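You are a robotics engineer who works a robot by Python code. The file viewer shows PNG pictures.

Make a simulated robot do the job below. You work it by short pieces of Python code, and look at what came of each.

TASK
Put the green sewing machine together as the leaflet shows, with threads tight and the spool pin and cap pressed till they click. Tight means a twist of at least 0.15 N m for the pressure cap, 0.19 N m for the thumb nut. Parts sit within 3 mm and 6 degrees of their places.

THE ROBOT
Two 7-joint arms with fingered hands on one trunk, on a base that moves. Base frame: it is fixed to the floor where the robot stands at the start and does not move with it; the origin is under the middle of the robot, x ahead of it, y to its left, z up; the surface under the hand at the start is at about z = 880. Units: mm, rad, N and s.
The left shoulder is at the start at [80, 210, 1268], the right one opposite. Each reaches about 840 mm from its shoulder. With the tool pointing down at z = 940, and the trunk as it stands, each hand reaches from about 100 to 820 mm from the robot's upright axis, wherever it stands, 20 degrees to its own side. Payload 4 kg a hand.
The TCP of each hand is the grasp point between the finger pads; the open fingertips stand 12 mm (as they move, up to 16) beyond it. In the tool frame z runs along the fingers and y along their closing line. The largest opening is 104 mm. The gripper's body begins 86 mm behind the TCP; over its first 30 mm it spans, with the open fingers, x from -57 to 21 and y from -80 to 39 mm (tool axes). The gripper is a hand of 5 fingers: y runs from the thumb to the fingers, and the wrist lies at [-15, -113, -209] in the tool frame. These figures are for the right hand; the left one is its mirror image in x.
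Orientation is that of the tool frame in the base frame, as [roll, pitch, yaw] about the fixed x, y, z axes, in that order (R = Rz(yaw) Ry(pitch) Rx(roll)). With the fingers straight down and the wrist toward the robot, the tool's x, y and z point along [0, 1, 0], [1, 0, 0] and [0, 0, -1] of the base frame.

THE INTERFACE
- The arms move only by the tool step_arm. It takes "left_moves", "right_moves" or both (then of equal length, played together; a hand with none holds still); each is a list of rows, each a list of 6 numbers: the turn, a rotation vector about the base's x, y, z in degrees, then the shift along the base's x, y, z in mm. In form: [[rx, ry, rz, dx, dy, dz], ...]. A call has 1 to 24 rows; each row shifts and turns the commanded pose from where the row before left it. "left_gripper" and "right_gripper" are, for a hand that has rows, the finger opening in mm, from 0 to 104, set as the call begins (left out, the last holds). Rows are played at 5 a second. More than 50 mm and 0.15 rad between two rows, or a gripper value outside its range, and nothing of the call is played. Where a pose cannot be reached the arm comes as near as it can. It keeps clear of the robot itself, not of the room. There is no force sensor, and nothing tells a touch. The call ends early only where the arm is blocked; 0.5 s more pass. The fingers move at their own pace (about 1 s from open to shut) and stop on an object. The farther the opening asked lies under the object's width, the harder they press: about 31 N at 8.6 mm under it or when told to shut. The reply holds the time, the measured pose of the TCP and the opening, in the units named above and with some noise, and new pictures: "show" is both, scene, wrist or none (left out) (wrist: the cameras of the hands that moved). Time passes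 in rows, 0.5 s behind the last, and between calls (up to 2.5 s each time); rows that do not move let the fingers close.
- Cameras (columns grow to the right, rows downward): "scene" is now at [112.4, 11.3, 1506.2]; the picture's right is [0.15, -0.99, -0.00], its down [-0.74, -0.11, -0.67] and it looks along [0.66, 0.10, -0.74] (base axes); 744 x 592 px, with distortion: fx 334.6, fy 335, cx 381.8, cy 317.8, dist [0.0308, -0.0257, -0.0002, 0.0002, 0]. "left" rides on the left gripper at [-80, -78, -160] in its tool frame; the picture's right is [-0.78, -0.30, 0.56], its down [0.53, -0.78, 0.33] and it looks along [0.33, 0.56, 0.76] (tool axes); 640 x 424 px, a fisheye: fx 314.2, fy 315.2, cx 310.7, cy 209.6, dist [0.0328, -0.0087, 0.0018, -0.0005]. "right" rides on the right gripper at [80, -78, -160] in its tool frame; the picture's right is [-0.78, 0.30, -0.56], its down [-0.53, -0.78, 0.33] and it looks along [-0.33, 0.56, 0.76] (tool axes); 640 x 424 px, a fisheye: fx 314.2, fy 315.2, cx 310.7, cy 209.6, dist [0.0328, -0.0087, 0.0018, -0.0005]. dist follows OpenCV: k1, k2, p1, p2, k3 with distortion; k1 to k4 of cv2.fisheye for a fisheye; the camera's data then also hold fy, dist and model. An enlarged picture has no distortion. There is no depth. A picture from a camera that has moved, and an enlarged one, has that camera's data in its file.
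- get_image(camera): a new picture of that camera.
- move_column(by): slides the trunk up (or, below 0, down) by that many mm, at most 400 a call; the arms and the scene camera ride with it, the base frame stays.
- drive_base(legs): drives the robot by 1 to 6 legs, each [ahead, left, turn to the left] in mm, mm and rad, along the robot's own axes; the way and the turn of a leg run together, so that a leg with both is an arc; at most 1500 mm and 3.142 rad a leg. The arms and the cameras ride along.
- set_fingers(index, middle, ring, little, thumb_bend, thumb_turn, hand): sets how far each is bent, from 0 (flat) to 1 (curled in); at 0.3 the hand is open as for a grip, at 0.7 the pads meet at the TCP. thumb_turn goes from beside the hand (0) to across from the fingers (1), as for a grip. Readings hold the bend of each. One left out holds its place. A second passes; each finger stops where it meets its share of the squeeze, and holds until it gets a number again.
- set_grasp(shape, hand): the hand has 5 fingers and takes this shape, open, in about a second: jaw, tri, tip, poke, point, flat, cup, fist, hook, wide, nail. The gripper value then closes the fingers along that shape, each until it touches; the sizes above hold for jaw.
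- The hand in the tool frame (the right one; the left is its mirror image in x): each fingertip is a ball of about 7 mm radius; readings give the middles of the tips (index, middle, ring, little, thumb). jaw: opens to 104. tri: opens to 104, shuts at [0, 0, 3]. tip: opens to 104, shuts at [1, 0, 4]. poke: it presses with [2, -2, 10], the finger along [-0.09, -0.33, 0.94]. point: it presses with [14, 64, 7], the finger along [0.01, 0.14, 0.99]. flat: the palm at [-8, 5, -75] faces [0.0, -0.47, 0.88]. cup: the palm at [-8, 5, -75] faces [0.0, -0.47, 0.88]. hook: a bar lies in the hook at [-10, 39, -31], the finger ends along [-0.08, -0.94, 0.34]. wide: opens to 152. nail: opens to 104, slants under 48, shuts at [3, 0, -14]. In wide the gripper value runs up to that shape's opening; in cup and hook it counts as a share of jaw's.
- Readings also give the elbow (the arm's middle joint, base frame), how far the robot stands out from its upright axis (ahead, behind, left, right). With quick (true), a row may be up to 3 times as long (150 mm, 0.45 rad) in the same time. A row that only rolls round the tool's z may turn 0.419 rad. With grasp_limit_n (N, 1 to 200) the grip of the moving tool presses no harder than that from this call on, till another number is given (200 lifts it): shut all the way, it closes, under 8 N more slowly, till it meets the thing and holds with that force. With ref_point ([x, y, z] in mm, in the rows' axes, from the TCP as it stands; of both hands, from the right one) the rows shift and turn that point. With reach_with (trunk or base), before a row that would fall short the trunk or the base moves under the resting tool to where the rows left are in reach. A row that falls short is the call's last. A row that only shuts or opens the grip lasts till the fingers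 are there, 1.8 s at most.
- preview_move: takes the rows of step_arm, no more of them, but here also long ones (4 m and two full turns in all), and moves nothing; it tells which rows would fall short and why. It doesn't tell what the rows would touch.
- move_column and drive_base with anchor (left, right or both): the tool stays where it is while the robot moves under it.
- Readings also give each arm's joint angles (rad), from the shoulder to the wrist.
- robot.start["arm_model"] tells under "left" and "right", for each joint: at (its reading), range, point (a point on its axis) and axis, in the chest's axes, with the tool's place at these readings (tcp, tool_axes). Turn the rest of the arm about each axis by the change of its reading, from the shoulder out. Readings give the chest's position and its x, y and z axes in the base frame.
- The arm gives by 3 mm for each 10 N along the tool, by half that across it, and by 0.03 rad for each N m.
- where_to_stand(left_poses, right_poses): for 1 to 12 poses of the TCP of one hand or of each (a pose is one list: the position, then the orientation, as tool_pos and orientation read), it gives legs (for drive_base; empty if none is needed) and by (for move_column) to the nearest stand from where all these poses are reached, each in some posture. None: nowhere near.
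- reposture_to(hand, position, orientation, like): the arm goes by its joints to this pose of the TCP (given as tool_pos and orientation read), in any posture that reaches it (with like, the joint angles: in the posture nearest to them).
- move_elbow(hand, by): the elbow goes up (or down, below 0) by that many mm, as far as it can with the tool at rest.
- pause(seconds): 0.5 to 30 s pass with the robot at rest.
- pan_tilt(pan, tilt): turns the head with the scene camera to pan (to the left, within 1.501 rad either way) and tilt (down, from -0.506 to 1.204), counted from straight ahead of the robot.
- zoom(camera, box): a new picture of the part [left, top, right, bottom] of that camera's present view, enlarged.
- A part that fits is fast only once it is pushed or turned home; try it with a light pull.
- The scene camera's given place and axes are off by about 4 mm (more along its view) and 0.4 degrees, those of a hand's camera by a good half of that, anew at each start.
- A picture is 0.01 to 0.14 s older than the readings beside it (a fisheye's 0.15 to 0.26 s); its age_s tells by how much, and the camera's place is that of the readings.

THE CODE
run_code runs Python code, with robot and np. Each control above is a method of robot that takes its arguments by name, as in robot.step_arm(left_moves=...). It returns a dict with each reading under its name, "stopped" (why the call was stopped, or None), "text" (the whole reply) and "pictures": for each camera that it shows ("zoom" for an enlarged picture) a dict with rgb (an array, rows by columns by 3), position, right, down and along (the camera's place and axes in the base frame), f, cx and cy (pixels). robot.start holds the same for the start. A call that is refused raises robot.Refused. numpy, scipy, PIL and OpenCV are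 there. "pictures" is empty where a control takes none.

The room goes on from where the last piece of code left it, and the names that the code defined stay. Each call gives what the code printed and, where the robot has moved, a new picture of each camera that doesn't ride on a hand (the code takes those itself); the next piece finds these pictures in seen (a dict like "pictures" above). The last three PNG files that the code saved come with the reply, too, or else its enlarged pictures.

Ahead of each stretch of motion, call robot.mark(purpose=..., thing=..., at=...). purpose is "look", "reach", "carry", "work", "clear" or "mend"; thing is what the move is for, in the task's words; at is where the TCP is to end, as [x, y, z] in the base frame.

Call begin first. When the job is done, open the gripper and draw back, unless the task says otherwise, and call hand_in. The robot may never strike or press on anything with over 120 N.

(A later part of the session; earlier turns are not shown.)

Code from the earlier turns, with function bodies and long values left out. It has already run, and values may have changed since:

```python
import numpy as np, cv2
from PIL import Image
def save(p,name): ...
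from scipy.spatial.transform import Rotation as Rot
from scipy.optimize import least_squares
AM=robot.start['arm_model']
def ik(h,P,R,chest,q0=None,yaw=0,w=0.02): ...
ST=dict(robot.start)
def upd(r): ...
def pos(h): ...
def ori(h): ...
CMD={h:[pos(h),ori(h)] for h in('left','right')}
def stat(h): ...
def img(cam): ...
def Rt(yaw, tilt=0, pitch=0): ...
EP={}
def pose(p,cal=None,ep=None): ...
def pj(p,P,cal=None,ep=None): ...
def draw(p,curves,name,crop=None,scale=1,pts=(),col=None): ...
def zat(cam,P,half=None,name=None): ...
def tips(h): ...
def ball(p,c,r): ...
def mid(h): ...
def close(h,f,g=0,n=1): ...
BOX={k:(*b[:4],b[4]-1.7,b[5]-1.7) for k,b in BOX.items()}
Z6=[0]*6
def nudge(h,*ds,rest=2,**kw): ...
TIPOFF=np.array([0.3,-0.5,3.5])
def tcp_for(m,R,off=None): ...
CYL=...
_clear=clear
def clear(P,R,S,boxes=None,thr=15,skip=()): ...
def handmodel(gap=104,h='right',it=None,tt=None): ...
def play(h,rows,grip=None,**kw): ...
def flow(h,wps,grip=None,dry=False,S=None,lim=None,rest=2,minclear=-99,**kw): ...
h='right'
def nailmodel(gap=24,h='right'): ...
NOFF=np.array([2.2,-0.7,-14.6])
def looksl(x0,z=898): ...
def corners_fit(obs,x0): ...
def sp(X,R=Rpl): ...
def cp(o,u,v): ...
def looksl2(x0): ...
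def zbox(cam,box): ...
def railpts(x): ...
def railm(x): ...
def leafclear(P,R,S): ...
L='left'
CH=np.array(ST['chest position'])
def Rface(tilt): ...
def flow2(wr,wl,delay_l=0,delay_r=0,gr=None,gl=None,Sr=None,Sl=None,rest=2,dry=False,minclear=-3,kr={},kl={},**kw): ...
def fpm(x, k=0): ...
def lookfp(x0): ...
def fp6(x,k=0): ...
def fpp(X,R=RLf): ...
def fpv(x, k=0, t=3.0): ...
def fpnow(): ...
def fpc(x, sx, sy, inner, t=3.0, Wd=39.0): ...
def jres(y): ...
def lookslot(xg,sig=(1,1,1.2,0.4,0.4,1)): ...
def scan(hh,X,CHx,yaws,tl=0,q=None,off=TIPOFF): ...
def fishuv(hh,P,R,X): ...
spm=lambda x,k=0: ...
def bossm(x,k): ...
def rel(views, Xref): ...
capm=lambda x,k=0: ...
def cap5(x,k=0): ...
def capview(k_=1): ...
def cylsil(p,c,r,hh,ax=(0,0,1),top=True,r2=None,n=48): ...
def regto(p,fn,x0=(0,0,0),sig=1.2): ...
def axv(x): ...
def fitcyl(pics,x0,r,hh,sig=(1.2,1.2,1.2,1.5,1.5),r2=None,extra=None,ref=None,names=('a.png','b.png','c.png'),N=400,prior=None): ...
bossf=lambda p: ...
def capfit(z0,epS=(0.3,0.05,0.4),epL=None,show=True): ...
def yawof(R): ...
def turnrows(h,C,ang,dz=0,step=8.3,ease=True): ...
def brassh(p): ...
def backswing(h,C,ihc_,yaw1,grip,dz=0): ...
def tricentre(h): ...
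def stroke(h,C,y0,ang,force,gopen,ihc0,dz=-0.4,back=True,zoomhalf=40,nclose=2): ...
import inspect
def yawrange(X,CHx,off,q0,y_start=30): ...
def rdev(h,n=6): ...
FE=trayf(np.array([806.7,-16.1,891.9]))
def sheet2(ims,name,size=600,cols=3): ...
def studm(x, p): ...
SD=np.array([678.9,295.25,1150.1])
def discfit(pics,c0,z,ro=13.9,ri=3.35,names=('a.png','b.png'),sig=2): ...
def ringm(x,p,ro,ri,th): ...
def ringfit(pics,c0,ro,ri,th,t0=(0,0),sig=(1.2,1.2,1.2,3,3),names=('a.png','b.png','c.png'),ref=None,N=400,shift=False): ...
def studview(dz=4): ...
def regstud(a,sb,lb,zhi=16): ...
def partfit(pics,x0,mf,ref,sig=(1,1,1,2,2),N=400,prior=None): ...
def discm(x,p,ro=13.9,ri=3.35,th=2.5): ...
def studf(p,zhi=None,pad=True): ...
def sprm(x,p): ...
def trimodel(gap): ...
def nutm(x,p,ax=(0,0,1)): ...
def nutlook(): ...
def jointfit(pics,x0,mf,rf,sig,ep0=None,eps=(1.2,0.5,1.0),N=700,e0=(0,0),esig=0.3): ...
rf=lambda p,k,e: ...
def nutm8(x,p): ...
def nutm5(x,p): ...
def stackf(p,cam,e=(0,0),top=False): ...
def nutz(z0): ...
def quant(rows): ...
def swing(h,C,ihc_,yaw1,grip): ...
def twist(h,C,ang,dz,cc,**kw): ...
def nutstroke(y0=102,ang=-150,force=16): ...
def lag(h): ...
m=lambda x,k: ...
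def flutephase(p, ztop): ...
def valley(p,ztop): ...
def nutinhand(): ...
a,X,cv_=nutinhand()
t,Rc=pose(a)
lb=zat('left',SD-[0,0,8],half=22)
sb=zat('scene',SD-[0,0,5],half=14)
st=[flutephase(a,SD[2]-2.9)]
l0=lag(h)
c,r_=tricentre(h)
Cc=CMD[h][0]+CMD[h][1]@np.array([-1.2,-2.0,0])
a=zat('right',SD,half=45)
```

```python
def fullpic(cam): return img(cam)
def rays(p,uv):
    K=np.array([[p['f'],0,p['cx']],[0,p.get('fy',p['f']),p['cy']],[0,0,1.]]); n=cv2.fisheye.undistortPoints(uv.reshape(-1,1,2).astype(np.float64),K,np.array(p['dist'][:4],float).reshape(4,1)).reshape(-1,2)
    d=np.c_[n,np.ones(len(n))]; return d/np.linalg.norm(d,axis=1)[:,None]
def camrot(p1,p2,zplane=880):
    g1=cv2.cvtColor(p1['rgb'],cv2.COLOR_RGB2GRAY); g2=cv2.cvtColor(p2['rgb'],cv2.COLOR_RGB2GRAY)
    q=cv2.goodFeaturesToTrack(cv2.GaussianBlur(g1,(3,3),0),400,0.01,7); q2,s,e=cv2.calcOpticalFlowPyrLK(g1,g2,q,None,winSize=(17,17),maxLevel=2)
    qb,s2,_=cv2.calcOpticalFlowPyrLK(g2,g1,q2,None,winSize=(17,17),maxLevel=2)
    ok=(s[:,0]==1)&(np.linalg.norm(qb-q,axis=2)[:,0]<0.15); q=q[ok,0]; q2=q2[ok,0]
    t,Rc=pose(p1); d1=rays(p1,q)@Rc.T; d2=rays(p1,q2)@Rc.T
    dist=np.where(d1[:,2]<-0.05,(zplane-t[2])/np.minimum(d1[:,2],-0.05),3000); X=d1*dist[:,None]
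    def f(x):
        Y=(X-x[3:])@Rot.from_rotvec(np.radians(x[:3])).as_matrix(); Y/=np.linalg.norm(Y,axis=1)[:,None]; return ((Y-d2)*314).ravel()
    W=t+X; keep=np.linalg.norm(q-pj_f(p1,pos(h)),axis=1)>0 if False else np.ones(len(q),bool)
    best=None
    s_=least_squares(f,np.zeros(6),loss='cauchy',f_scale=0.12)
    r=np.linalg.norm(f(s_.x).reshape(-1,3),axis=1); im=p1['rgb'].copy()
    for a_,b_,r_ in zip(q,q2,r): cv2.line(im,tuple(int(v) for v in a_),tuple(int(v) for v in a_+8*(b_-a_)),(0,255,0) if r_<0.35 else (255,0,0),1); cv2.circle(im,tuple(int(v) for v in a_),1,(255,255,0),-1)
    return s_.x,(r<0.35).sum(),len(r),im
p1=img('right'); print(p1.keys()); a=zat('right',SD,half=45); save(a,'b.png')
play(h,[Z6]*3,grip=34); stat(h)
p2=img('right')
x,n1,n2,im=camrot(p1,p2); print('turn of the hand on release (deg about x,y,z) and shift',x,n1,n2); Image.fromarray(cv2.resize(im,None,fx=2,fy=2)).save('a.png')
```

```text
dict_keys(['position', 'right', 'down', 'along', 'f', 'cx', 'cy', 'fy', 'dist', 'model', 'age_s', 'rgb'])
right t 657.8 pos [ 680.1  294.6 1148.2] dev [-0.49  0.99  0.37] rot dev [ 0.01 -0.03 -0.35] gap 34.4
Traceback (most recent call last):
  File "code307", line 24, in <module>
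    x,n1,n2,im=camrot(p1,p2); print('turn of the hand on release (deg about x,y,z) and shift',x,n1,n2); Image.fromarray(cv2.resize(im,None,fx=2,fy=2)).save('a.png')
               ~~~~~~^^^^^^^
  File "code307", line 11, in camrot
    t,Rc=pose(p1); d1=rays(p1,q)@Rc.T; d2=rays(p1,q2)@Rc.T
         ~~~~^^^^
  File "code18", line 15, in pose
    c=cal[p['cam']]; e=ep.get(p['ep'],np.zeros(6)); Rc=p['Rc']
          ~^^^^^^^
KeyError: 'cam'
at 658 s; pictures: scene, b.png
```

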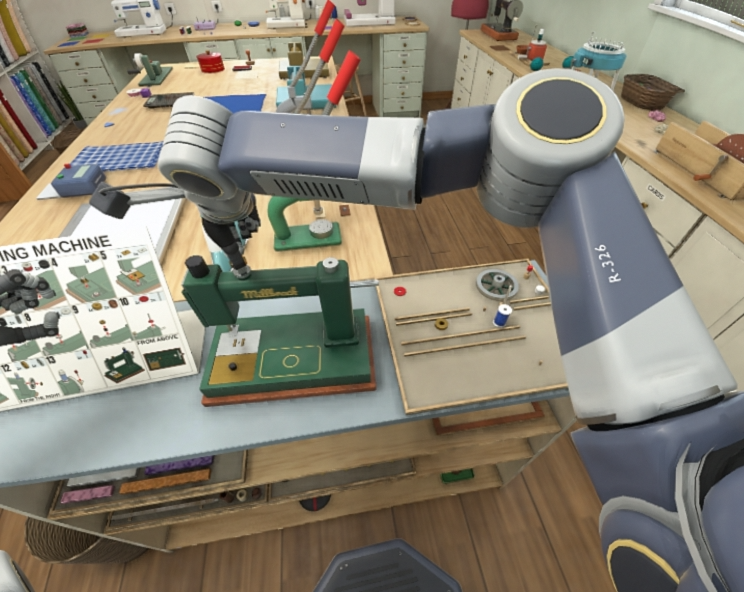

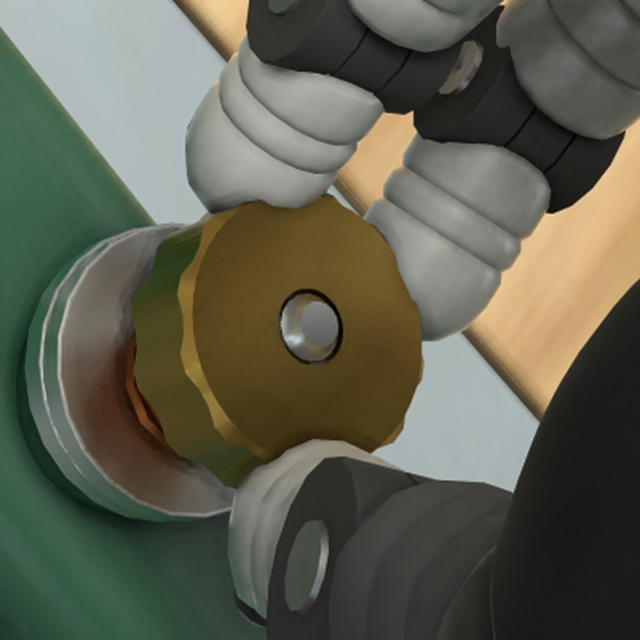

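```python
def camrot(p1,p2,zplane=880):
    g1=cv2.cvtColor(p1['rgb'],cv2.COLOR_RGB2GRAY); g2=cv2.cvtColor(p2['rgb'],cv2.COLOR_RGB2GRAY)
    q=cv2.goodFeaturesToTrack(cv2.GaussianBlur(g1,(3,3),0),500,0.005,7); q2,s,e=cv2.calcOpticalFlowPyrLK(g1,g2,q,None,winSize=(17,17),maxLevel=2)
    qb,s2,_=cv2.calcOpticalFlowPyrLK(g2,g1,q2,None,winSize=(17,17),maxLevel=2)
    ok=(s[:,0]==1)&(np.linalg.norm(qb-q,axis=2)[:,0]<0.15)&(cv2.blur(g1,(15,15))[q[:,0,1].astype(int),q[:,0,0].astype(int)]>70); q=q[ok,0]; q2=q2[ok,0]
    t=np.array(p1['position']); Rc=np.c_[p1['right'],p1['down'],p1['along']]; d1=rays(p1,q)@Rc.T; d2=rays(p1,q2)@Rc.T
    dist=np.where(d1[:,2]<-0.05,(zplane-t[2])/np.minimum(d1[:,2],-0.05),3000); X=d1*dist[:,None]
    def f(x):
        Y=(X-x[3:])@Rot.from_rotvec(np.radians(x[:3])).as_matrix(); Y/=np.linalg.norm(Y,axis=1)[:,None]; return ((Y-d2)*314).ravel()
    s_=least_squares(f,np.zeros(6),loss='soft_l1',f_scale=0.3); s_=least_squares(f,s_.x,loss='cauchy',f_scale=0.12)
    r=np.linalg.norm(f(s_.x).reshape(-1,3),axis=1); im=cv2.resize(p1['rgb'],None,fx=2,fy=2)
    for a_,b_,r_ in zip(q,q2,r): cv2.line(im,tuple(int(2*v) for v in a_),tuple(int(2*v) for v in a_+8*(b_-a_)),(0,255,0) if r_<0.35 else (255,0,0),1); cv2.circle(im,tuple(int(2*v) for v in a_),2,(255,255,0),-1)
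    return s_.x,(r<0.35).sum(),len(r),im
x,n1,n2,im=camrot(p1,p2); print('turn of the hand on release (deg about x,y,z) and shift',x,n1,n2); Image.fromarray(im).save('a.png')
```

```text
turn of the hand on release (deg about x,y,z) and shift [ 0.    0.1  -0.82  1.48  1.94  2.09] 205 388
at 658 s; pictures: a.png
```

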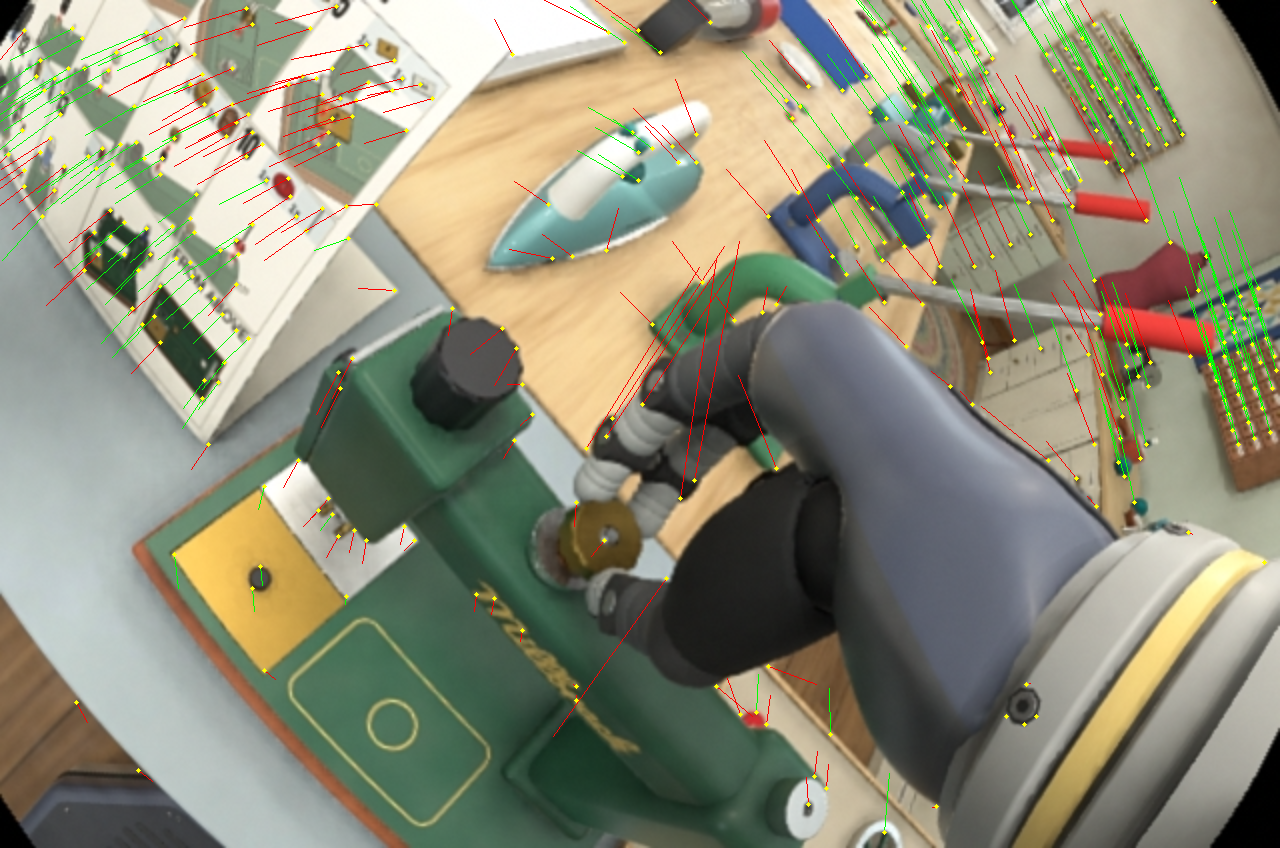

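```python
print(p1['age_s'],p2['age_s'])
a,X,cv_=nutinhand(); t,Rc=pose(a); print('nut in hand',ori(h).T@(t+Rc@X-pos(h)),ST['right_fingertips'])
lb=zat('left',SD-[0,0,8],half=22)
sheet2([draw(a,cv_+[ball(a,t_,7) for t_ in tips(h)[[0,1,4]]],None),lb['rgb']],'a.png',size=640); st=[flutephase(a,SD[2]-2.9)]
```

```text
0.199 0.197
search [679.71 293.76] 68.2
fit [679.72 293.73] med res 0.61 n 60
nut in hand [-0.74 -0.6   1.  ] [[8.5, 23.8, 4.0], [-8.6, 22.9, 3.7], [-24.6, -6.2, -57.0], [-35.8, -8.4, -61.8], [-0.1, -25.0, 2.5]]
search [679.75 293.79] 68.0
fit [679.76 293.73] med res 0.52 n 56
at 658 s; pictures: a.png
```

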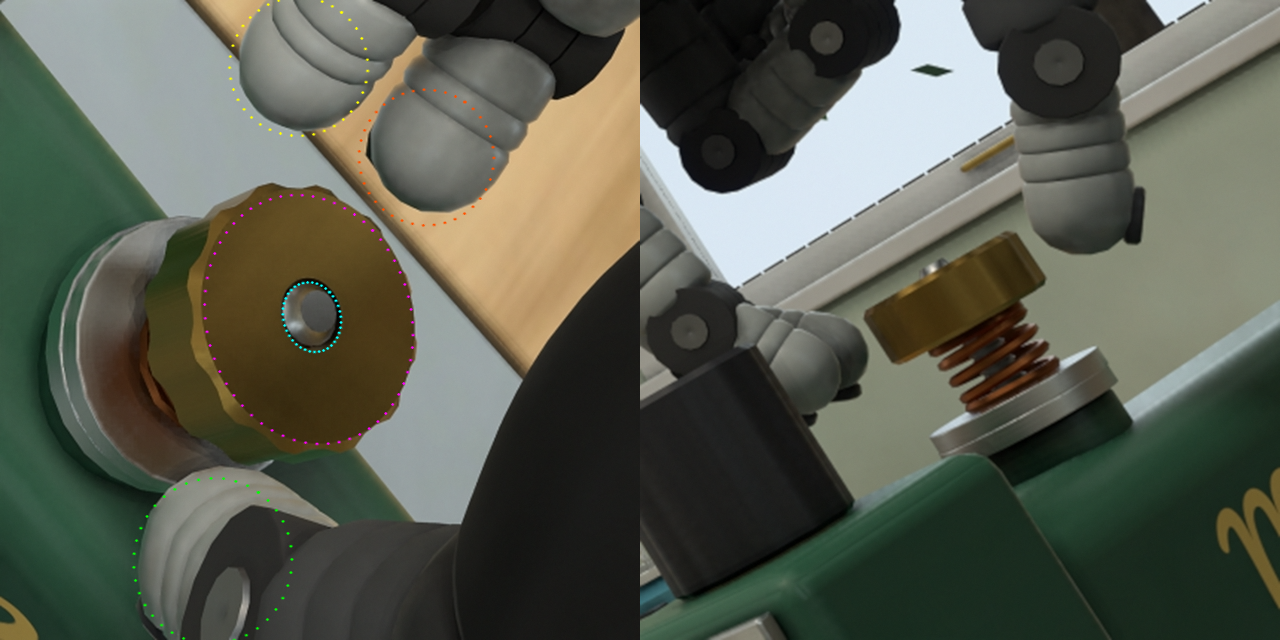

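```python
play(h,[[0,0,0,-0.3,1.1,-0.9]])
close(h,30,n=1); print(tricentre(h),lag(h))
Cc=CMD[h][0]+CMD[h][1]@np.array([-1.3,-1.0,0])
play(h,quant(turnrows(h,Cc,-20,step=7,ease=False))+[Z6]*5); stat(h); print(ST['right_fingertips'],tricentre(h)); l1=lag(h)
p1=img('right'); a=zat('right',SD,half=45); save(a,'b.png')
play(h,[Z6]*3,grip=36); stat(h); l2=lag(h)
p2=img('right'); a=zat('right',SD,half=45); st.append(flutephase(a,SD[2]-2.9)); Image.fromarray(np.vstack(st)).save('a.png')
x,n1,n2,im=camrot(p1,p2); print('release',x,n1,n2,'torque',np.radians(-x[2])/0.03,'by readings',np.radians(l1-l2)/0.03)
```

```text
right t 659.8 pos [ 677.6  297.2 1146.3] dev [-2.69  2.49 -0.63] rot dev [-0.12  0.   -0.17] gap 16.3
tips [7.0, 13.7, 4.1] [-2.4, -17.2, 2.6] mid [ 675.29  298.93 1142.95]
(array([-2.78, -0.21]), np.float64(16.998118668260716)) -0.17472913254123687
right t 661.9 pos [ 680.9  289.7 1146.2] dev [ 0.11 -4.71 -0.73] rot dev [-0.19 -0.25 -0.69] gap 13.1
[[3.7, 14.4, 4.0], [-8.9, 8.6, 1.9], [-24.6, -4.9, -66.0], [-36.8, -6.0, -71.0], [-3.0, -17.1, 2.0]] (array([ 3.64, -2.05]), np.float64(16.449238462634476))
right t 663.5 pos [ 681.3  295.8 1148. ] dev [0.51 1.39 1.07] rot dev [ 0.1  -0.27 -0.23] gap 36.0
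search [677.64 293.17] 64.5
fit [677.79 293.07] med res 0.45 n 56
release [ 0.34 -0.06  0.45 -0.49  4.88  3.03] 195 396 torque -0.2609379669235262 by readings -0.2662832214878389
at 664 s; pictures: scene, b.png, a.png
```

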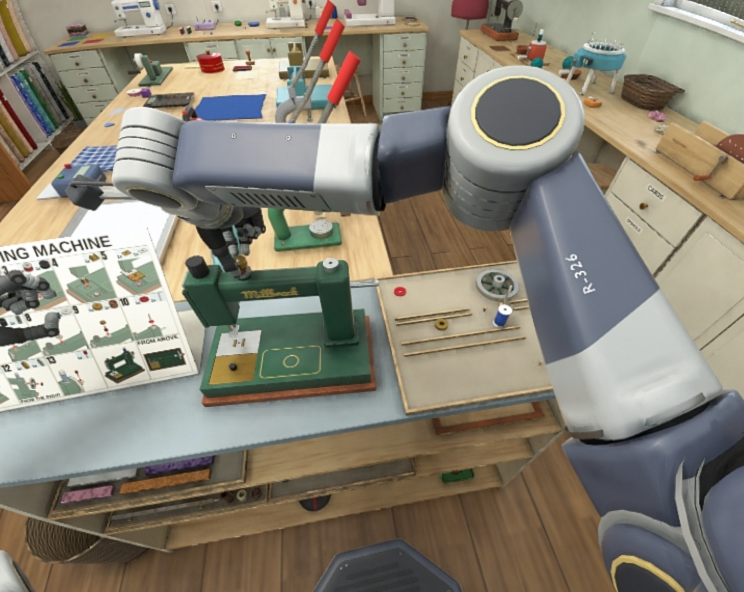

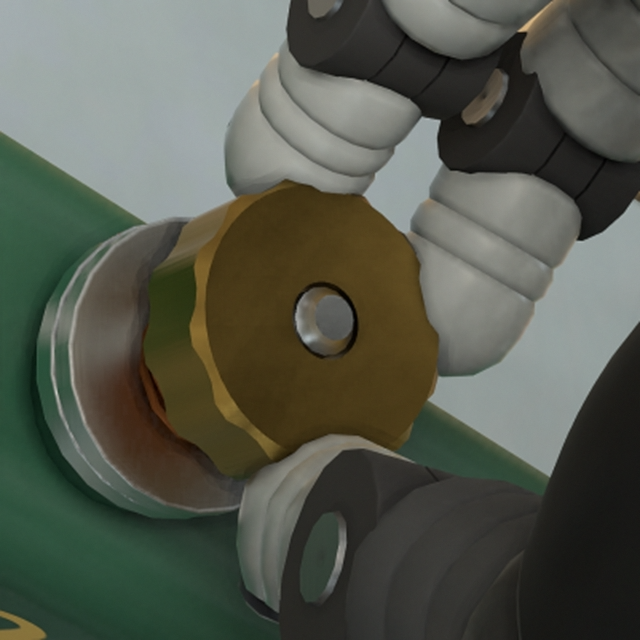

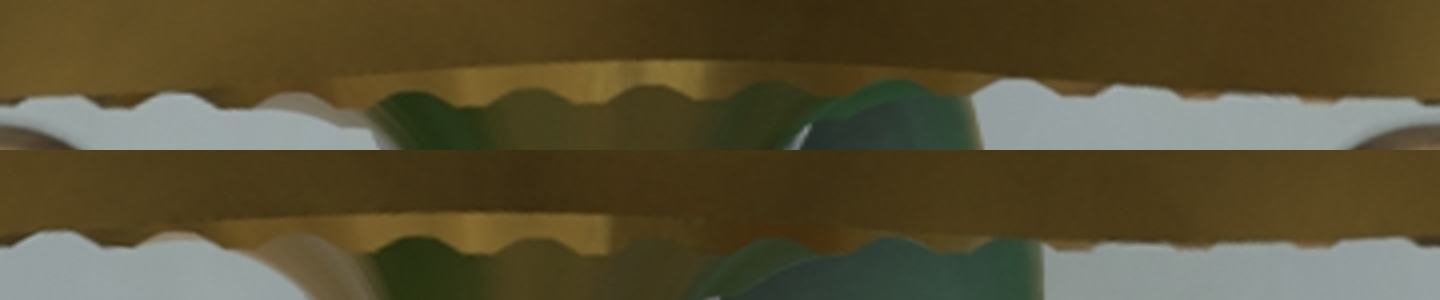

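```python
print(pos(L),ori(L),ST['left_joint angles'],ST['left_elbow'],CMD[L][0])
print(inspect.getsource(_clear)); 
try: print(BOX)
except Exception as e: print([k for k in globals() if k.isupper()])
```

```text
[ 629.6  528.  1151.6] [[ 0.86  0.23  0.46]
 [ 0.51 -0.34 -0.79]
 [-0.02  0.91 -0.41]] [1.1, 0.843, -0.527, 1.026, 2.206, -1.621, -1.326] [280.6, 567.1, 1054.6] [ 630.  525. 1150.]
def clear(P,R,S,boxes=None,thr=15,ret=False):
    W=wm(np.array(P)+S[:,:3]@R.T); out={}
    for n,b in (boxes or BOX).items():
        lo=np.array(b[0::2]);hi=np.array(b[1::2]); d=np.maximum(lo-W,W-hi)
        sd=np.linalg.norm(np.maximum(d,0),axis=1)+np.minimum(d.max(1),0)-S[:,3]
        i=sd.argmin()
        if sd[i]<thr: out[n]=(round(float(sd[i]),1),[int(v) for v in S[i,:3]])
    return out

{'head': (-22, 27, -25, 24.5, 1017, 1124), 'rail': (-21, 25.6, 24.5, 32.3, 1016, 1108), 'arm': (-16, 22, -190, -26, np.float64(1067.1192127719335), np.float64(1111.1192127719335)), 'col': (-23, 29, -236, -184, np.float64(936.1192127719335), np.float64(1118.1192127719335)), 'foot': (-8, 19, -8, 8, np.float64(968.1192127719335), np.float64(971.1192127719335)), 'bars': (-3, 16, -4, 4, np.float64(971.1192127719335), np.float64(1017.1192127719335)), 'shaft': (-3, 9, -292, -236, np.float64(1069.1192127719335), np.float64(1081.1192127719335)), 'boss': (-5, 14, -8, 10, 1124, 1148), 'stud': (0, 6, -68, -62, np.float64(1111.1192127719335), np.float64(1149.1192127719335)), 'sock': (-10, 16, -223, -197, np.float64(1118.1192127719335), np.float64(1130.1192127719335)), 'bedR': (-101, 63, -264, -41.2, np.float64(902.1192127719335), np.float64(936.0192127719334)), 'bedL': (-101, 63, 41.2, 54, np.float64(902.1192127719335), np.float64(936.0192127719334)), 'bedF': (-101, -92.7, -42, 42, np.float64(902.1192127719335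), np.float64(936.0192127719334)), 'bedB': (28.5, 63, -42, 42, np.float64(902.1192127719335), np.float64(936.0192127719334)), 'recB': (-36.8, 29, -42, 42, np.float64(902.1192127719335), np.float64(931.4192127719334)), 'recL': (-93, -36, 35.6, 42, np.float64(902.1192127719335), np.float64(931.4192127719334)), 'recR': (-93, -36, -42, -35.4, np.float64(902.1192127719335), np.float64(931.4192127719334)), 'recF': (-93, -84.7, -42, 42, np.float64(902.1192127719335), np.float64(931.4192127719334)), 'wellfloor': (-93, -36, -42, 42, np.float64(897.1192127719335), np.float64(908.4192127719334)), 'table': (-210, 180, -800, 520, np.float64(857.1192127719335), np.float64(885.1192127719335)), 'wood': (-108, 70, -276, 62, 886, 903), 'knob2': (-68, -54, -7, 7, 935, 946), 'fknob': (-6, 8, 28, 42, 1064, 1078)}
at 664 s; pictures: none, as the robot has not moved
```

```python
def Rh(a,e):
    a,e=np.radians([a,e]); z=np.array([np.cos(a)*np.cos(e),np.sin(a)*np.cos(e),-np.sin(e)]); y=np.array([-np.sin(a),np.cos(a),0]); return np.c_[np.cross(y,z),y,z]
NC=np.r_[SD[:2],SD[2]-2.9-4.7]; TOL=np.array([-0.5,-0.5,3.3])
CYL['stack']=(SD[0],SD[1],14,1125.6)
q=np.array(ST['left_joint angles']); rg_=np.array(AM['left']['range'])
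for e in (10,20):
  for a_ in (20,10,0,-10,-20):
    R=Rh(a_,e); P=NC-R@TOL; q2,er=ik('left',P,R,CH,q)
    print(e,a_,round(er,1),np.round(q2,2),round(np.minimum(q2-rg_[:,0],rg_[:,1]-q2).min(),2),clear(P,R,handmodel(36,'left'),thr=12,skip=('stud',)))
z=zat('scene',FE,half=20); o=discfit([z],FE,892.0,ro=16,ri=3.4,names=('a.png',)); FE=np.r_[o[0][:2],892.0]
CYL.pop('felt',None)
for yw in (-30,-10,10,25,40):
    R=Rt(yw,0); P=tcp_for(np.r_[FE[:2],889.6+7],R,NOFF); print(yw,clear(P,R,nailmodel(40),thr=8))
print(scan('right',np.r_[FE[:2],896.6],CH,[-30,-10,10,25,40],off=NOFF,q=np.array([0.415,1.229,-1.262,0.483,1.611,-0.92,-0.841])))
```

```text
10 20 0.0 [ 1.78 -0.99 -1.9   1.4   0.87  1.16 -0.37] 0.09 {}
10 10 0.0 [ 1.75 -0.79 -2.03  1.58  1.2   1.07 -0.58] 0.12 {}
10 0 0.0 [ 1.79 -0.59 -2.17  1.74  1.54  1.03 -0.77] 0.08 {'head': (11.8, [11, 32, -32])}
10 -10 0.0 [ 0.11  0.4  -0.8   1.88  2.16  1.44 -0.71] 0.57 {'head': (6.1, [11, 32, -32]), 'pcap': (11.7, [-3, 32, -13])}
10 -20 0.0 [ 0.31  0.31 -0.88  1.98  2.32  1.2  -0.83] 0.55 {'head': (2.3, [28, 27, -39]), 'arm': (11.1, [28, 27, -39]), 'boss': (8.3, [-5, 35, -27]), 'pcap': (6.8, [-4, 34, -20])}
20 20 0.0 [-0.49  0.72 -0.27  1.42  1.9   1.93 -0.7 ] 0.08 {}
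20 10 0.0 [ 1.69 -1.12 -1.77  1.6   0.98  0.91 -0.71] 0.03 {}
20 0 0.0 [-0.06  0.61 -0.73  1.76  2.24  1.8  -0.79] 0.2 {}
20 -10 0.0 [ 0.18  0.59 -0.93  1.89  2.4   1.69 -0.83] 0.32 {'head': (11.9, [11, 32, -32]), 'pcap': (11.3, [-3, 32, -13])}
20 -20 0.0 [ 0.32  0.5  -0.93  2.    2.53  1.48 -0.96] 0.34 {'head': (6.3, [28, 27, -39]), 'boss': (9.3, [-4, 34, -20]), 'pcap': (6.5, [-4, 34, -20])}
search [800.88 -15.46   1.01] 99.5
fit [801.08 -15.41   1.  ] med res 0.25 n 101
-30 {'rimB': (4.3, [4, 43, -22])}
-10 {'rimB': (1.2, [4, 43, -22])}
10 {'rimB': (2.0, [4, 43, -22])}
25 {'rimB': (5.2, [4, 43, -22])}
40 {}
-30:ok0.76/3 -10:ok0.84/3 10:ok0.80/3 25:ok0.70/3 40:ok0.52/3
at 664 s; pictures: a.png
```

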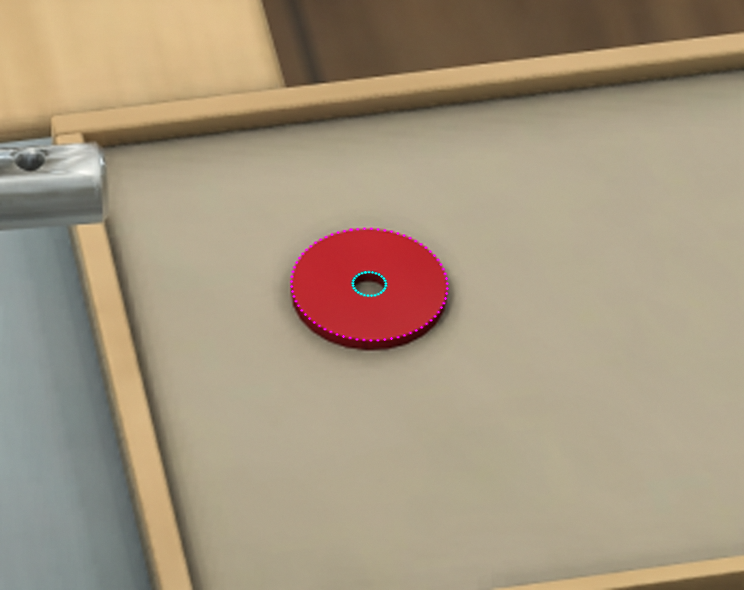

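```python
q=np.array(ST['right_joint angles']); rg_=np.array(AM['right']['range'])
for tl in (65,78):
  for yw in (115,105,95,85,75):
    R=Rt(yw,tl); P=NC-R@TIPOFF; q2,er=ik('right',P,R,CH,np.array([0.0,1.2,-1.0,1.4,1.6,-0.5,-0.8]))
    print(tl,yw,round(er,1),np.round(q2,2),round(np.minimum(q2-rg_[:,0],rg_[:,1]-q2).min(),2),clear(P,R,handmodel(36,'right'),thr=12,skip=('stud',)))
R=Rt(110,76); P=NC-R@TIPOFF; print(R,P)
flow(h,[(CMD[h][0]+[0,0,28],None),([660,280,1190],Rt(40,25)),(P-R[:,2]*45+[0,0,12],R)],S=trimodel(36),dry=True)
```

```text
65 115 168.7 [-0.31  1.56 -1.87  0.13  2.85 -2.   -0.75] 0.01 {'head': (2.6, [-28, 27, -39]), 'boss': (0.9, [-11, 32, -32]), 'pcap': (0.4, [-11, 32, -32])}
65 105 141.7 [-0.31  1.54 -1.8   0.04  2.85 -2.   -0.67] 0.01 {'head': (8.2, [-28, 27, -39]), 'boss': (8.1, [5, 35, -27]), 'pcap': (4.0, [5, 35, -27])}
65 95 116.5 [-0.28  1.5  -0.68  0.04  1.79 -1.95 -0.57] 0.01 {'boss': (11.1, [4, 34, -20]), 'pcap': (8.1, [4, 34, -20])}
65 85 89.8 [-0.25  1.49 -0.75  0.04  1.9  -1.86 -0.51] 0.01 {}
65 75 61.5 [-0.23  1.48 -0.77  0.04  1.95 -1.76 -0.45] 0.01 {}
78 115 191.9 [-0.26  1.49 -1.71  0.2   2.85 -2.   -0.51] 0.01 {'head': (-6.1, [-28, 27, -39]), 'arm': (8.1, [-28, 27, -39]), 'boss': (-0.3, [6, 37, -35]), 'pcap': (-4.0, [6, 37, -35])}
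78 105 161.3 [-0.27  1.47 -1.64  0.09  2.85 -2.   -0.45] 0.01 {'head': (1.8, [-28, 27, -39]), 'arm': (11.4, [-28, 27, -39]), 'boss': (4.3, [5, 35, -27]), 'pcap': (2.4, [5, 35, -27])}
78 95 132.0 [-0.26  1.44 -0.89  0.04  2.16 -2.   -0.4 ] 0.01 {'head': (6.6, [-11, 32, -32]), 'boss': (9.9, [4, 34, -20]), 'pcap': (8.4, [4, 34, -20])}
78 85 104.0 [-0.24  1.43 -0.84  0.04  2.15 -1.9  -0.36] 0.01 {'head': (11.2, [-11, 32, -32])}
78 75 74.6 [-0.21  1.42 -0.88  0.04  2.22 -1.8  -0.33] 0.01 {}
[[-0.23 -0.34 -0.91]
 [-0.08  0.94 -0.33]
 [ 0.97  0.   -0.24]] [ 681.99  296.91 1143.06]
rows 22 near {} | right hand would fall short: row 13, 14, 15, 16, 17, 18, 19, 20, 21 (row 13: joint 4 at its end (1 is at the shoulder); short by 5.0 mm and 0.087 rad; no clear posture reaches the last pose from here; it does with the base 450.0 mm ahead and 0.0 to the left; with reach_with the robot looks for a place from which the rows are in reach)
at 664 s; pictures: scene
```

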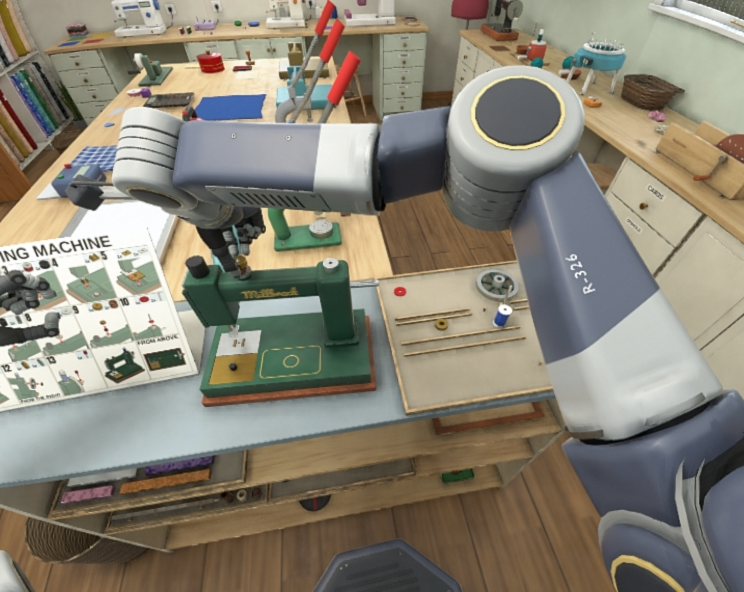

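```python
for tl in (-65,-78):
  q2=np.array([0.0,1.6,-1.3,1.4,1.6,-0.5,-0.3])
  for yw in (115,105,95,85,75):
    R=Rt(yw,tl); P=NC-R@TIPOFF; q2,er=ik('right',P,R,CH,q2)
    print(tl,yw,round(er,1),np.round(q2,2),round(np.minimum(q2-rg_[:,0],rg_[:,1]-q2).min(),2),clear(P,R,handmodel(36,'right'),thr=12,skip=('stud',)))
R=Rt(100,-78); P=NC-R@TIPOFF; print(R,P)
flow(h,[(CMD[h][0]+[0,0,28],None),([660,280,1190],Rt(35,-25)),(P-R[:,2]*45+[0,0,12],R)],S=trimodel(36),dry=True)
```

```text
-65 115 0.0 [ 0.39  1.45 -1.53  1.56  1.34 -0.38 -1.18] 0.71 {}
-65 105 0.0 [ 0.31  1.27 -1.37  1.64  0.78 -0.63 -0.77] 0.89 {}
-65 95 0.0 [ 0.23  1.25 -1.36  1.67  0.47 -0.82 -0.46] 0.9 {}
-65 85 0.0 [ 0.13  1.3  -1.4   1.65  0.29 -1.01 -0.2 ] 0.87 {}
-65 75 0.0 [ 0.02  1.39 -1.48  1.59  0.24 -1.19  0.02] 0.77 {'boss': (10.7, [4, 34, -20]), 'pcap': (9.7, [3, 32, -13])}
-78 115 0.0 [ 0.43  1.31 -1.57  1.62  0.84 -0.21 -0.97] 0.86 {}
-78 105 0.0 [ 0.35  1.1  -1.39  1.69  0.39 -0.5  -0.73] 0.88 {}
-78 95 0.0 [ 0.23  1.02 -1.33  1.71  0.08 -0.73 -0.52] 0.85 {}
-78 85 0.0 [ 0.1   1.03 -1.31  1.68 -0.11 -0.96 -0.35] 0.88 {'head': (11.0, [4, 34, -20])}
-78 75 0.0 [-0.04  1.03 -1.27  1.61 -0.24 -1.17 -0.25] 0.83 {'head': (10.4, [4, 34, -20]), 'boss': (11.0, [4, 34, -20]), 'pcap': (9.8, [3, 32, -13])}
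[[-0.2  -0.17  0.96]
 [-0.04  0.98  0.17]
 [-0.98  0.   -0.21]] [ 675.5   295.16 1143.52]
rows 21 near {} | every row is in reach
at 664 s; pictures: scene
```

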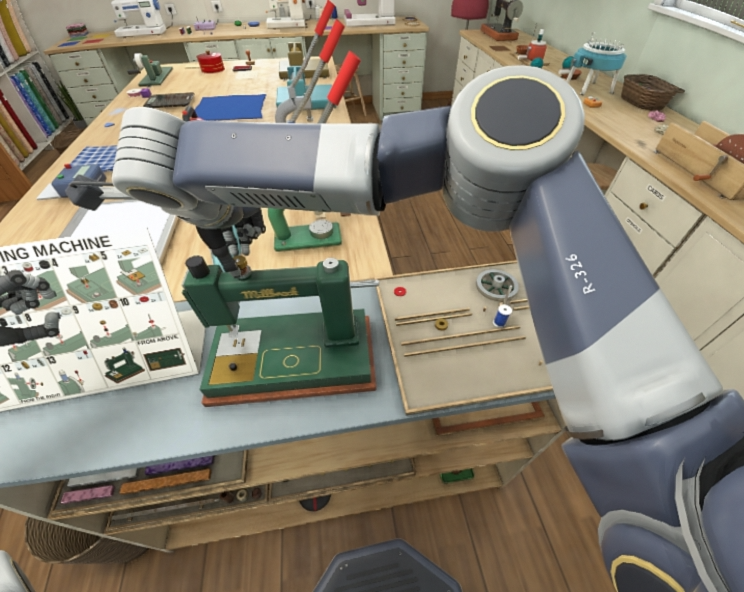

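```python
R=Rt(104,-80); P=NC-R@TIPOFF
robot.mark(purpose='reach',thing='thumb nut',at=[float(v) for v in P])
flow(h,[(CMD[h][0]+[0,0,28],None),([660,280,1188],Rt(35,-25)),(P-R[:,2]*42+[0,0,6],R)],S=trimodel(36),lim=200,rest=0)
upd(robot.set_grasp(shape='tip',hand='right'))
flow(h,[(P-R[:,2]*22+[0,0,2],R),(P,R)],grip=38,S=handmodel(38),v=10,v0=5,v1=4,rest=3)
a=zat('right',NC,half=50); lb=zat('left',NC,half=24); sb=zat('scene',NC,half=18)
nm=lambda p:cylsil(p,NC+[0,0,4.7],12.3,9.4)
sheet2([draw(p_,nm(p_)+[ball(p_,t_,7) for t_ in tips(h)[[0,4]]],None) for p_ in (a,sb,lb)],'a.png',size=640); print(mid(h)-NC,ST['right_fingertips'])
```

```text
rows 22 near {} | every row is in reach
right t 668.4 pos [ 634.2  285.2 1158.3] dev [-1.15  0.29  1.6 ] rot dev [0.15 0.17 0.15] gap 35.9
elbow [464.9, -155.3, 1314.7] [0.325, 1.705, -1.908, 1.868, -0.239, -0.634, 0.538]
rows 6 near {} | every row is in reach
right t 671.2 pos [ 675.2  294.7 1143.6] dev [-0.29 -0.21  0.2 ] rot dev [0.25 0.19 0.08] gap 36.3
elbow [471.1, -149.8, 1292.8] [0.29, 1.634, -1.895, 1.7, -0.295, -0.518, 0.545]
[-0.06  0.01  0.29] [[0.6, 26.0, 4.3], [-9.6, -4.3, -47.5], [-25.7, -6.7, -55.1], [-35.6, -7.5, -61.3], [-0.3, -26.7, 3.2]]
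at 671 s; pictures: scene, a.png
```

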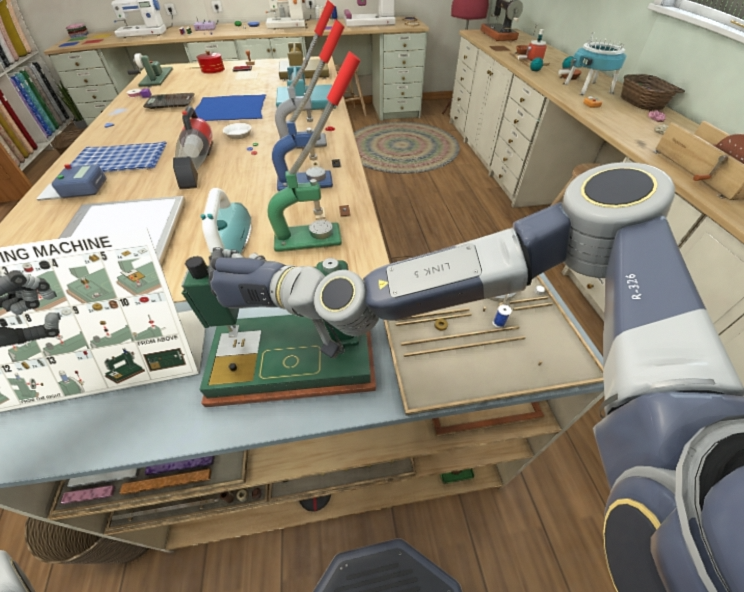

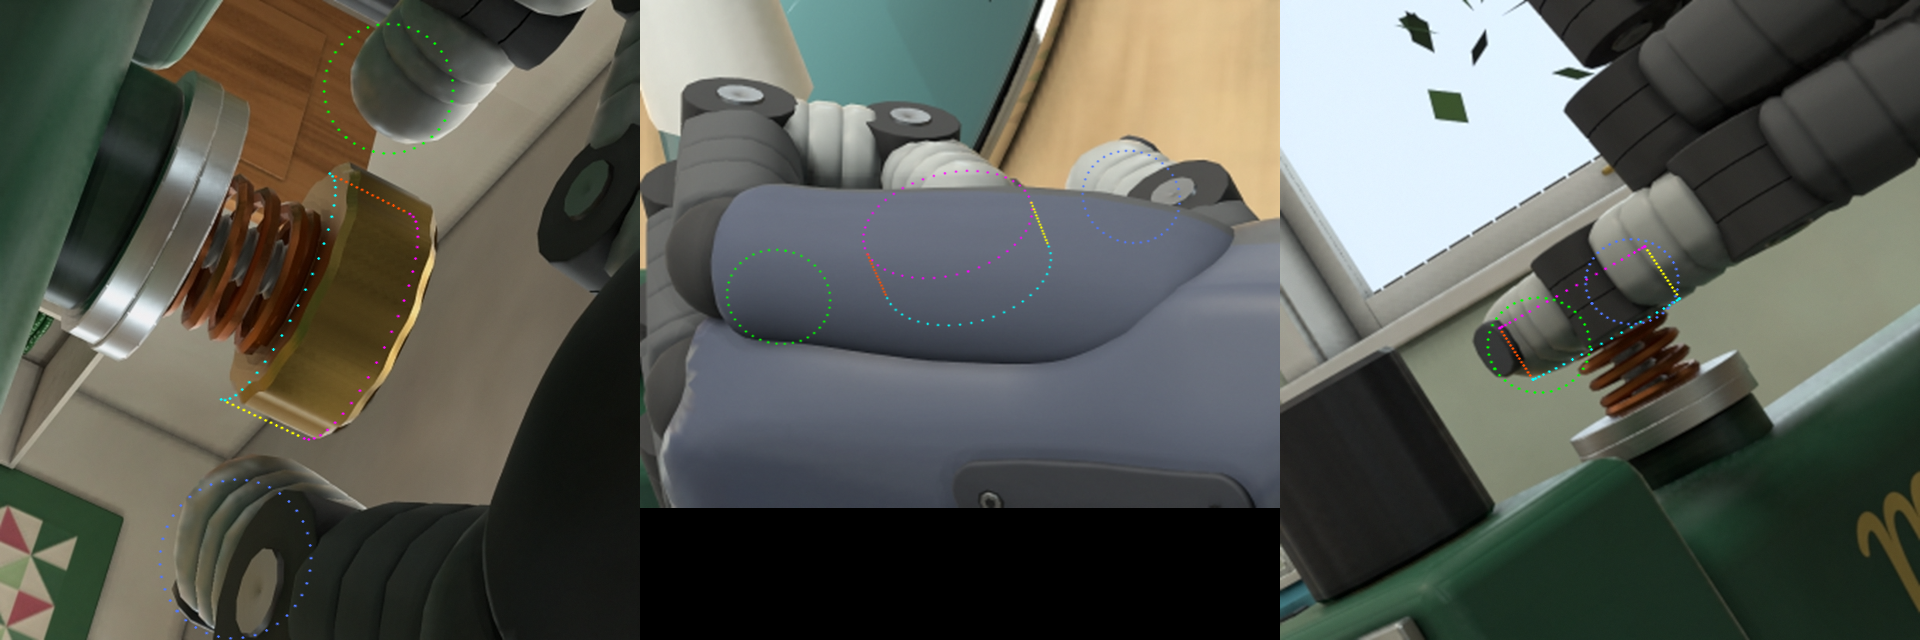

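```python
robot.mark(purpose='work',thing='thumb nut',at=[674,296,1143])
play(h,[[0,0,0,-1.5,-0.3,0]])
close(h,26,n=2); l0=lag(h); d0=pos(h)-CMD[h][0]
def sidewrap(p):
    EP[p['ep']]=np.zeros(6); regto(p,lambda p_:cylsil(p_,NC+[0,0,4.7],12.3,9.4)[:2]+cylsil(p_,SD-[0,0,24.4],13.9,5,top=False),sig=1.5)
    th=np.radians(np.arange(120,300,0.125)); zz=np.arange(8,-9,-0.1)
    P=np.stack([NC[0]+12.3*np.outer(np.ones(len(zz)),np.cos(th)),NC[1]+12.3*np.outer(np.ones(len(zz)),np.sin(th)),NC[2]+np.outer(zz,np.ones(len(th)))],-1).reshape(-1,3)
    uv=pj(p,P).astype(np.float32).reshape(len(zz),len(th),2); return cv2.remap(p['rgb'],uv[...,0],uv[...,1],cv2.INTER_LINEAR)
a0=zat('right',NC,half=50); st=[sidewrap(a0)]
Cc=CMD[h][0]+CMD[h][1]@np.array([0,-0.5,3.0])
play(h,quant(turnrows(h,Cc,-12,step=4,ease=False))+[Z6]*4); stat(h); print(ST['right_fingertips'],'lag',lag(h)-l0,'shift in tool',CMD[h][1].T@(pos(h)-CMD[h][0]-d0))
a1=zat('right',NC,half=50); st.append(sidewrap(a1)); Image.fromarray(np.vstack(st)).save('a.png'); sheet2([a0['rgb'],a1['rgb']],'b.png')
```

```text
right t 673.4 pos [ 672.2  295.9 1145.2] dev [-1.79  1.29  1.8 ] rot dev [0.25 0.19 0.08] gap 16.2
tips [1.4, 14.0, 4.0] [1.5, -17.6, 3.5] mid [ 675.97  295.   1143.1 ]
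search [0.32 0.3 ] 58.5
fit [0.29 0.27] med res 0.5 n 59
right t 675.0 pos [ 671.9  297.3 1144. ] dev [-2.09  2.09  0.6 ] rot dev [0.27 0.02 0.45] gap 16.0
[[0.9, 13.1, 2.7], [-7.8, -2.0, -58.7], [-25.5, -4.9, -64.8], [-37.1, -4.9, -71.3], [0.4, -18.2, 3.0]] lag 0.3701119605932688 shift in tool [ 1.23  0.81 -0.06]
search [1.2 1.1] 62.6
fit [1.18 1.06] med res 0.42 n 70
at 675 s; pictures: scene, a.png, b.png
```

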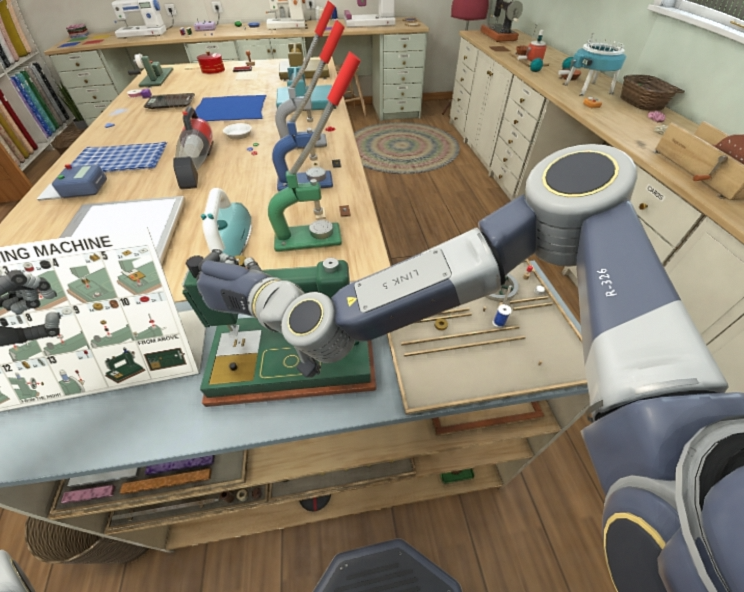

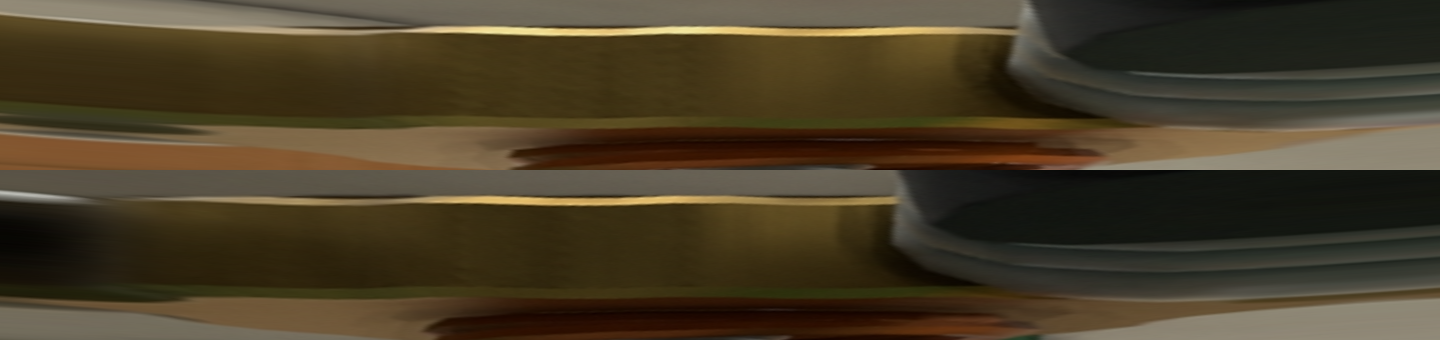

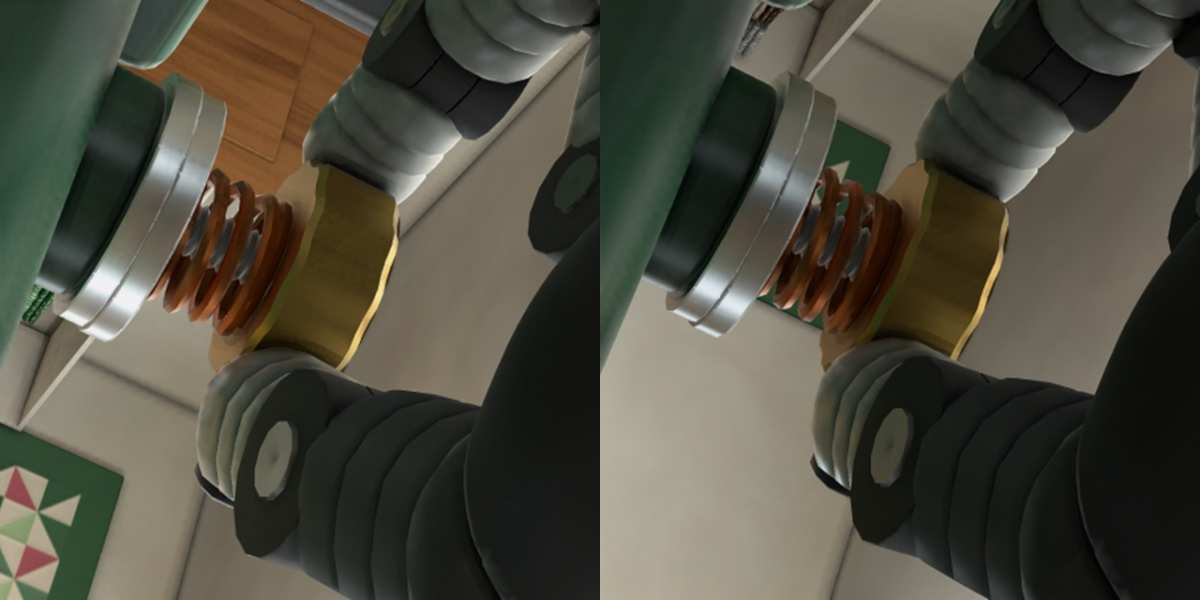

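```python
close(h,200,n=1); print(lag(h))
Cc=CMD[h][0]+CMD[h][1]@np.array([0,-0.5,2.5])
play(h,quant(turnrows(h,Cc,-15,step=7.5,ease=False))+[Z6]*4); stat(h); l1=lag(h); d1=pos(h); print(ST['right_fingertips'])
p1=img('right'); a1=zat('right',NC,half=50); st.append(sidewrap(a1))
play(h,[Z6]*3,grip=38); stat(h); l2=lag(h); print('shift on release',CMD[h][1].T@(pos(h)-d1))
p2=img('right'); x,n1,n2,im=camrot(p1,p2,zplane=880); print('release',x,n1,n2,'torque',np.radians(-x[2])/0.03,'by readings',np.radians(l1-l2)/0.03)
a2=zat('right',NC,half=50); st.append(sidewrap(a2)); Image.fromarray(np.vstack(st)).save('a.png'); sheet2([a1['rgb'],a2['rgb']],'b.png'); Image.fromarray(im).save('c.png')
```

```text
right t 675.4 pos [ 671.8  297.2 1144.1] dev [-2.19  1.99  0.7 ] rot dev [0.27 0.02 0.45] gap 16.0
tips [0.9, 13.1, 2.7] [0.4, -18.2, 3.0] mid [ 674.6   294.77 1142.95]
0.4502837300315181
right t 676.9 pos [ 664.6  303.1 1144. ] dev [-9.59  7.29  0.6 ] rot dev [0.03 0.13 0.73] gap 16.8
[[2.1, 6.6, 1.7], [-8.4, -4.1, -51.5], [-25.3, -7.0, -60.1], [-35.5, -7.9, -65.7], [2.0, -15.6, 1.1]]
search [0.47 0.26] 46.4
fit [0.44 0.31] med res 0.51 n 47
right t 678.6 pos [ 673.1  297.5 1144.3] dev [-1.09  1.69  0.9 ] rot dev [ 0.13  0.1  -0.02] gap 39.9
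shift on release [-1.95 -3.54  9.34]
release [-0.05 -0.2  -1.58 17.99  8.48 -3.5 ] 24 249 torque 0.9185883269773475 by readings 0.43238078397070934
search [0.82 1.05] 64.7
fit [0.83 1.01] med res 0.5 n 76
at 679 s; pictures: scene, a.png, b.png, c.png
```

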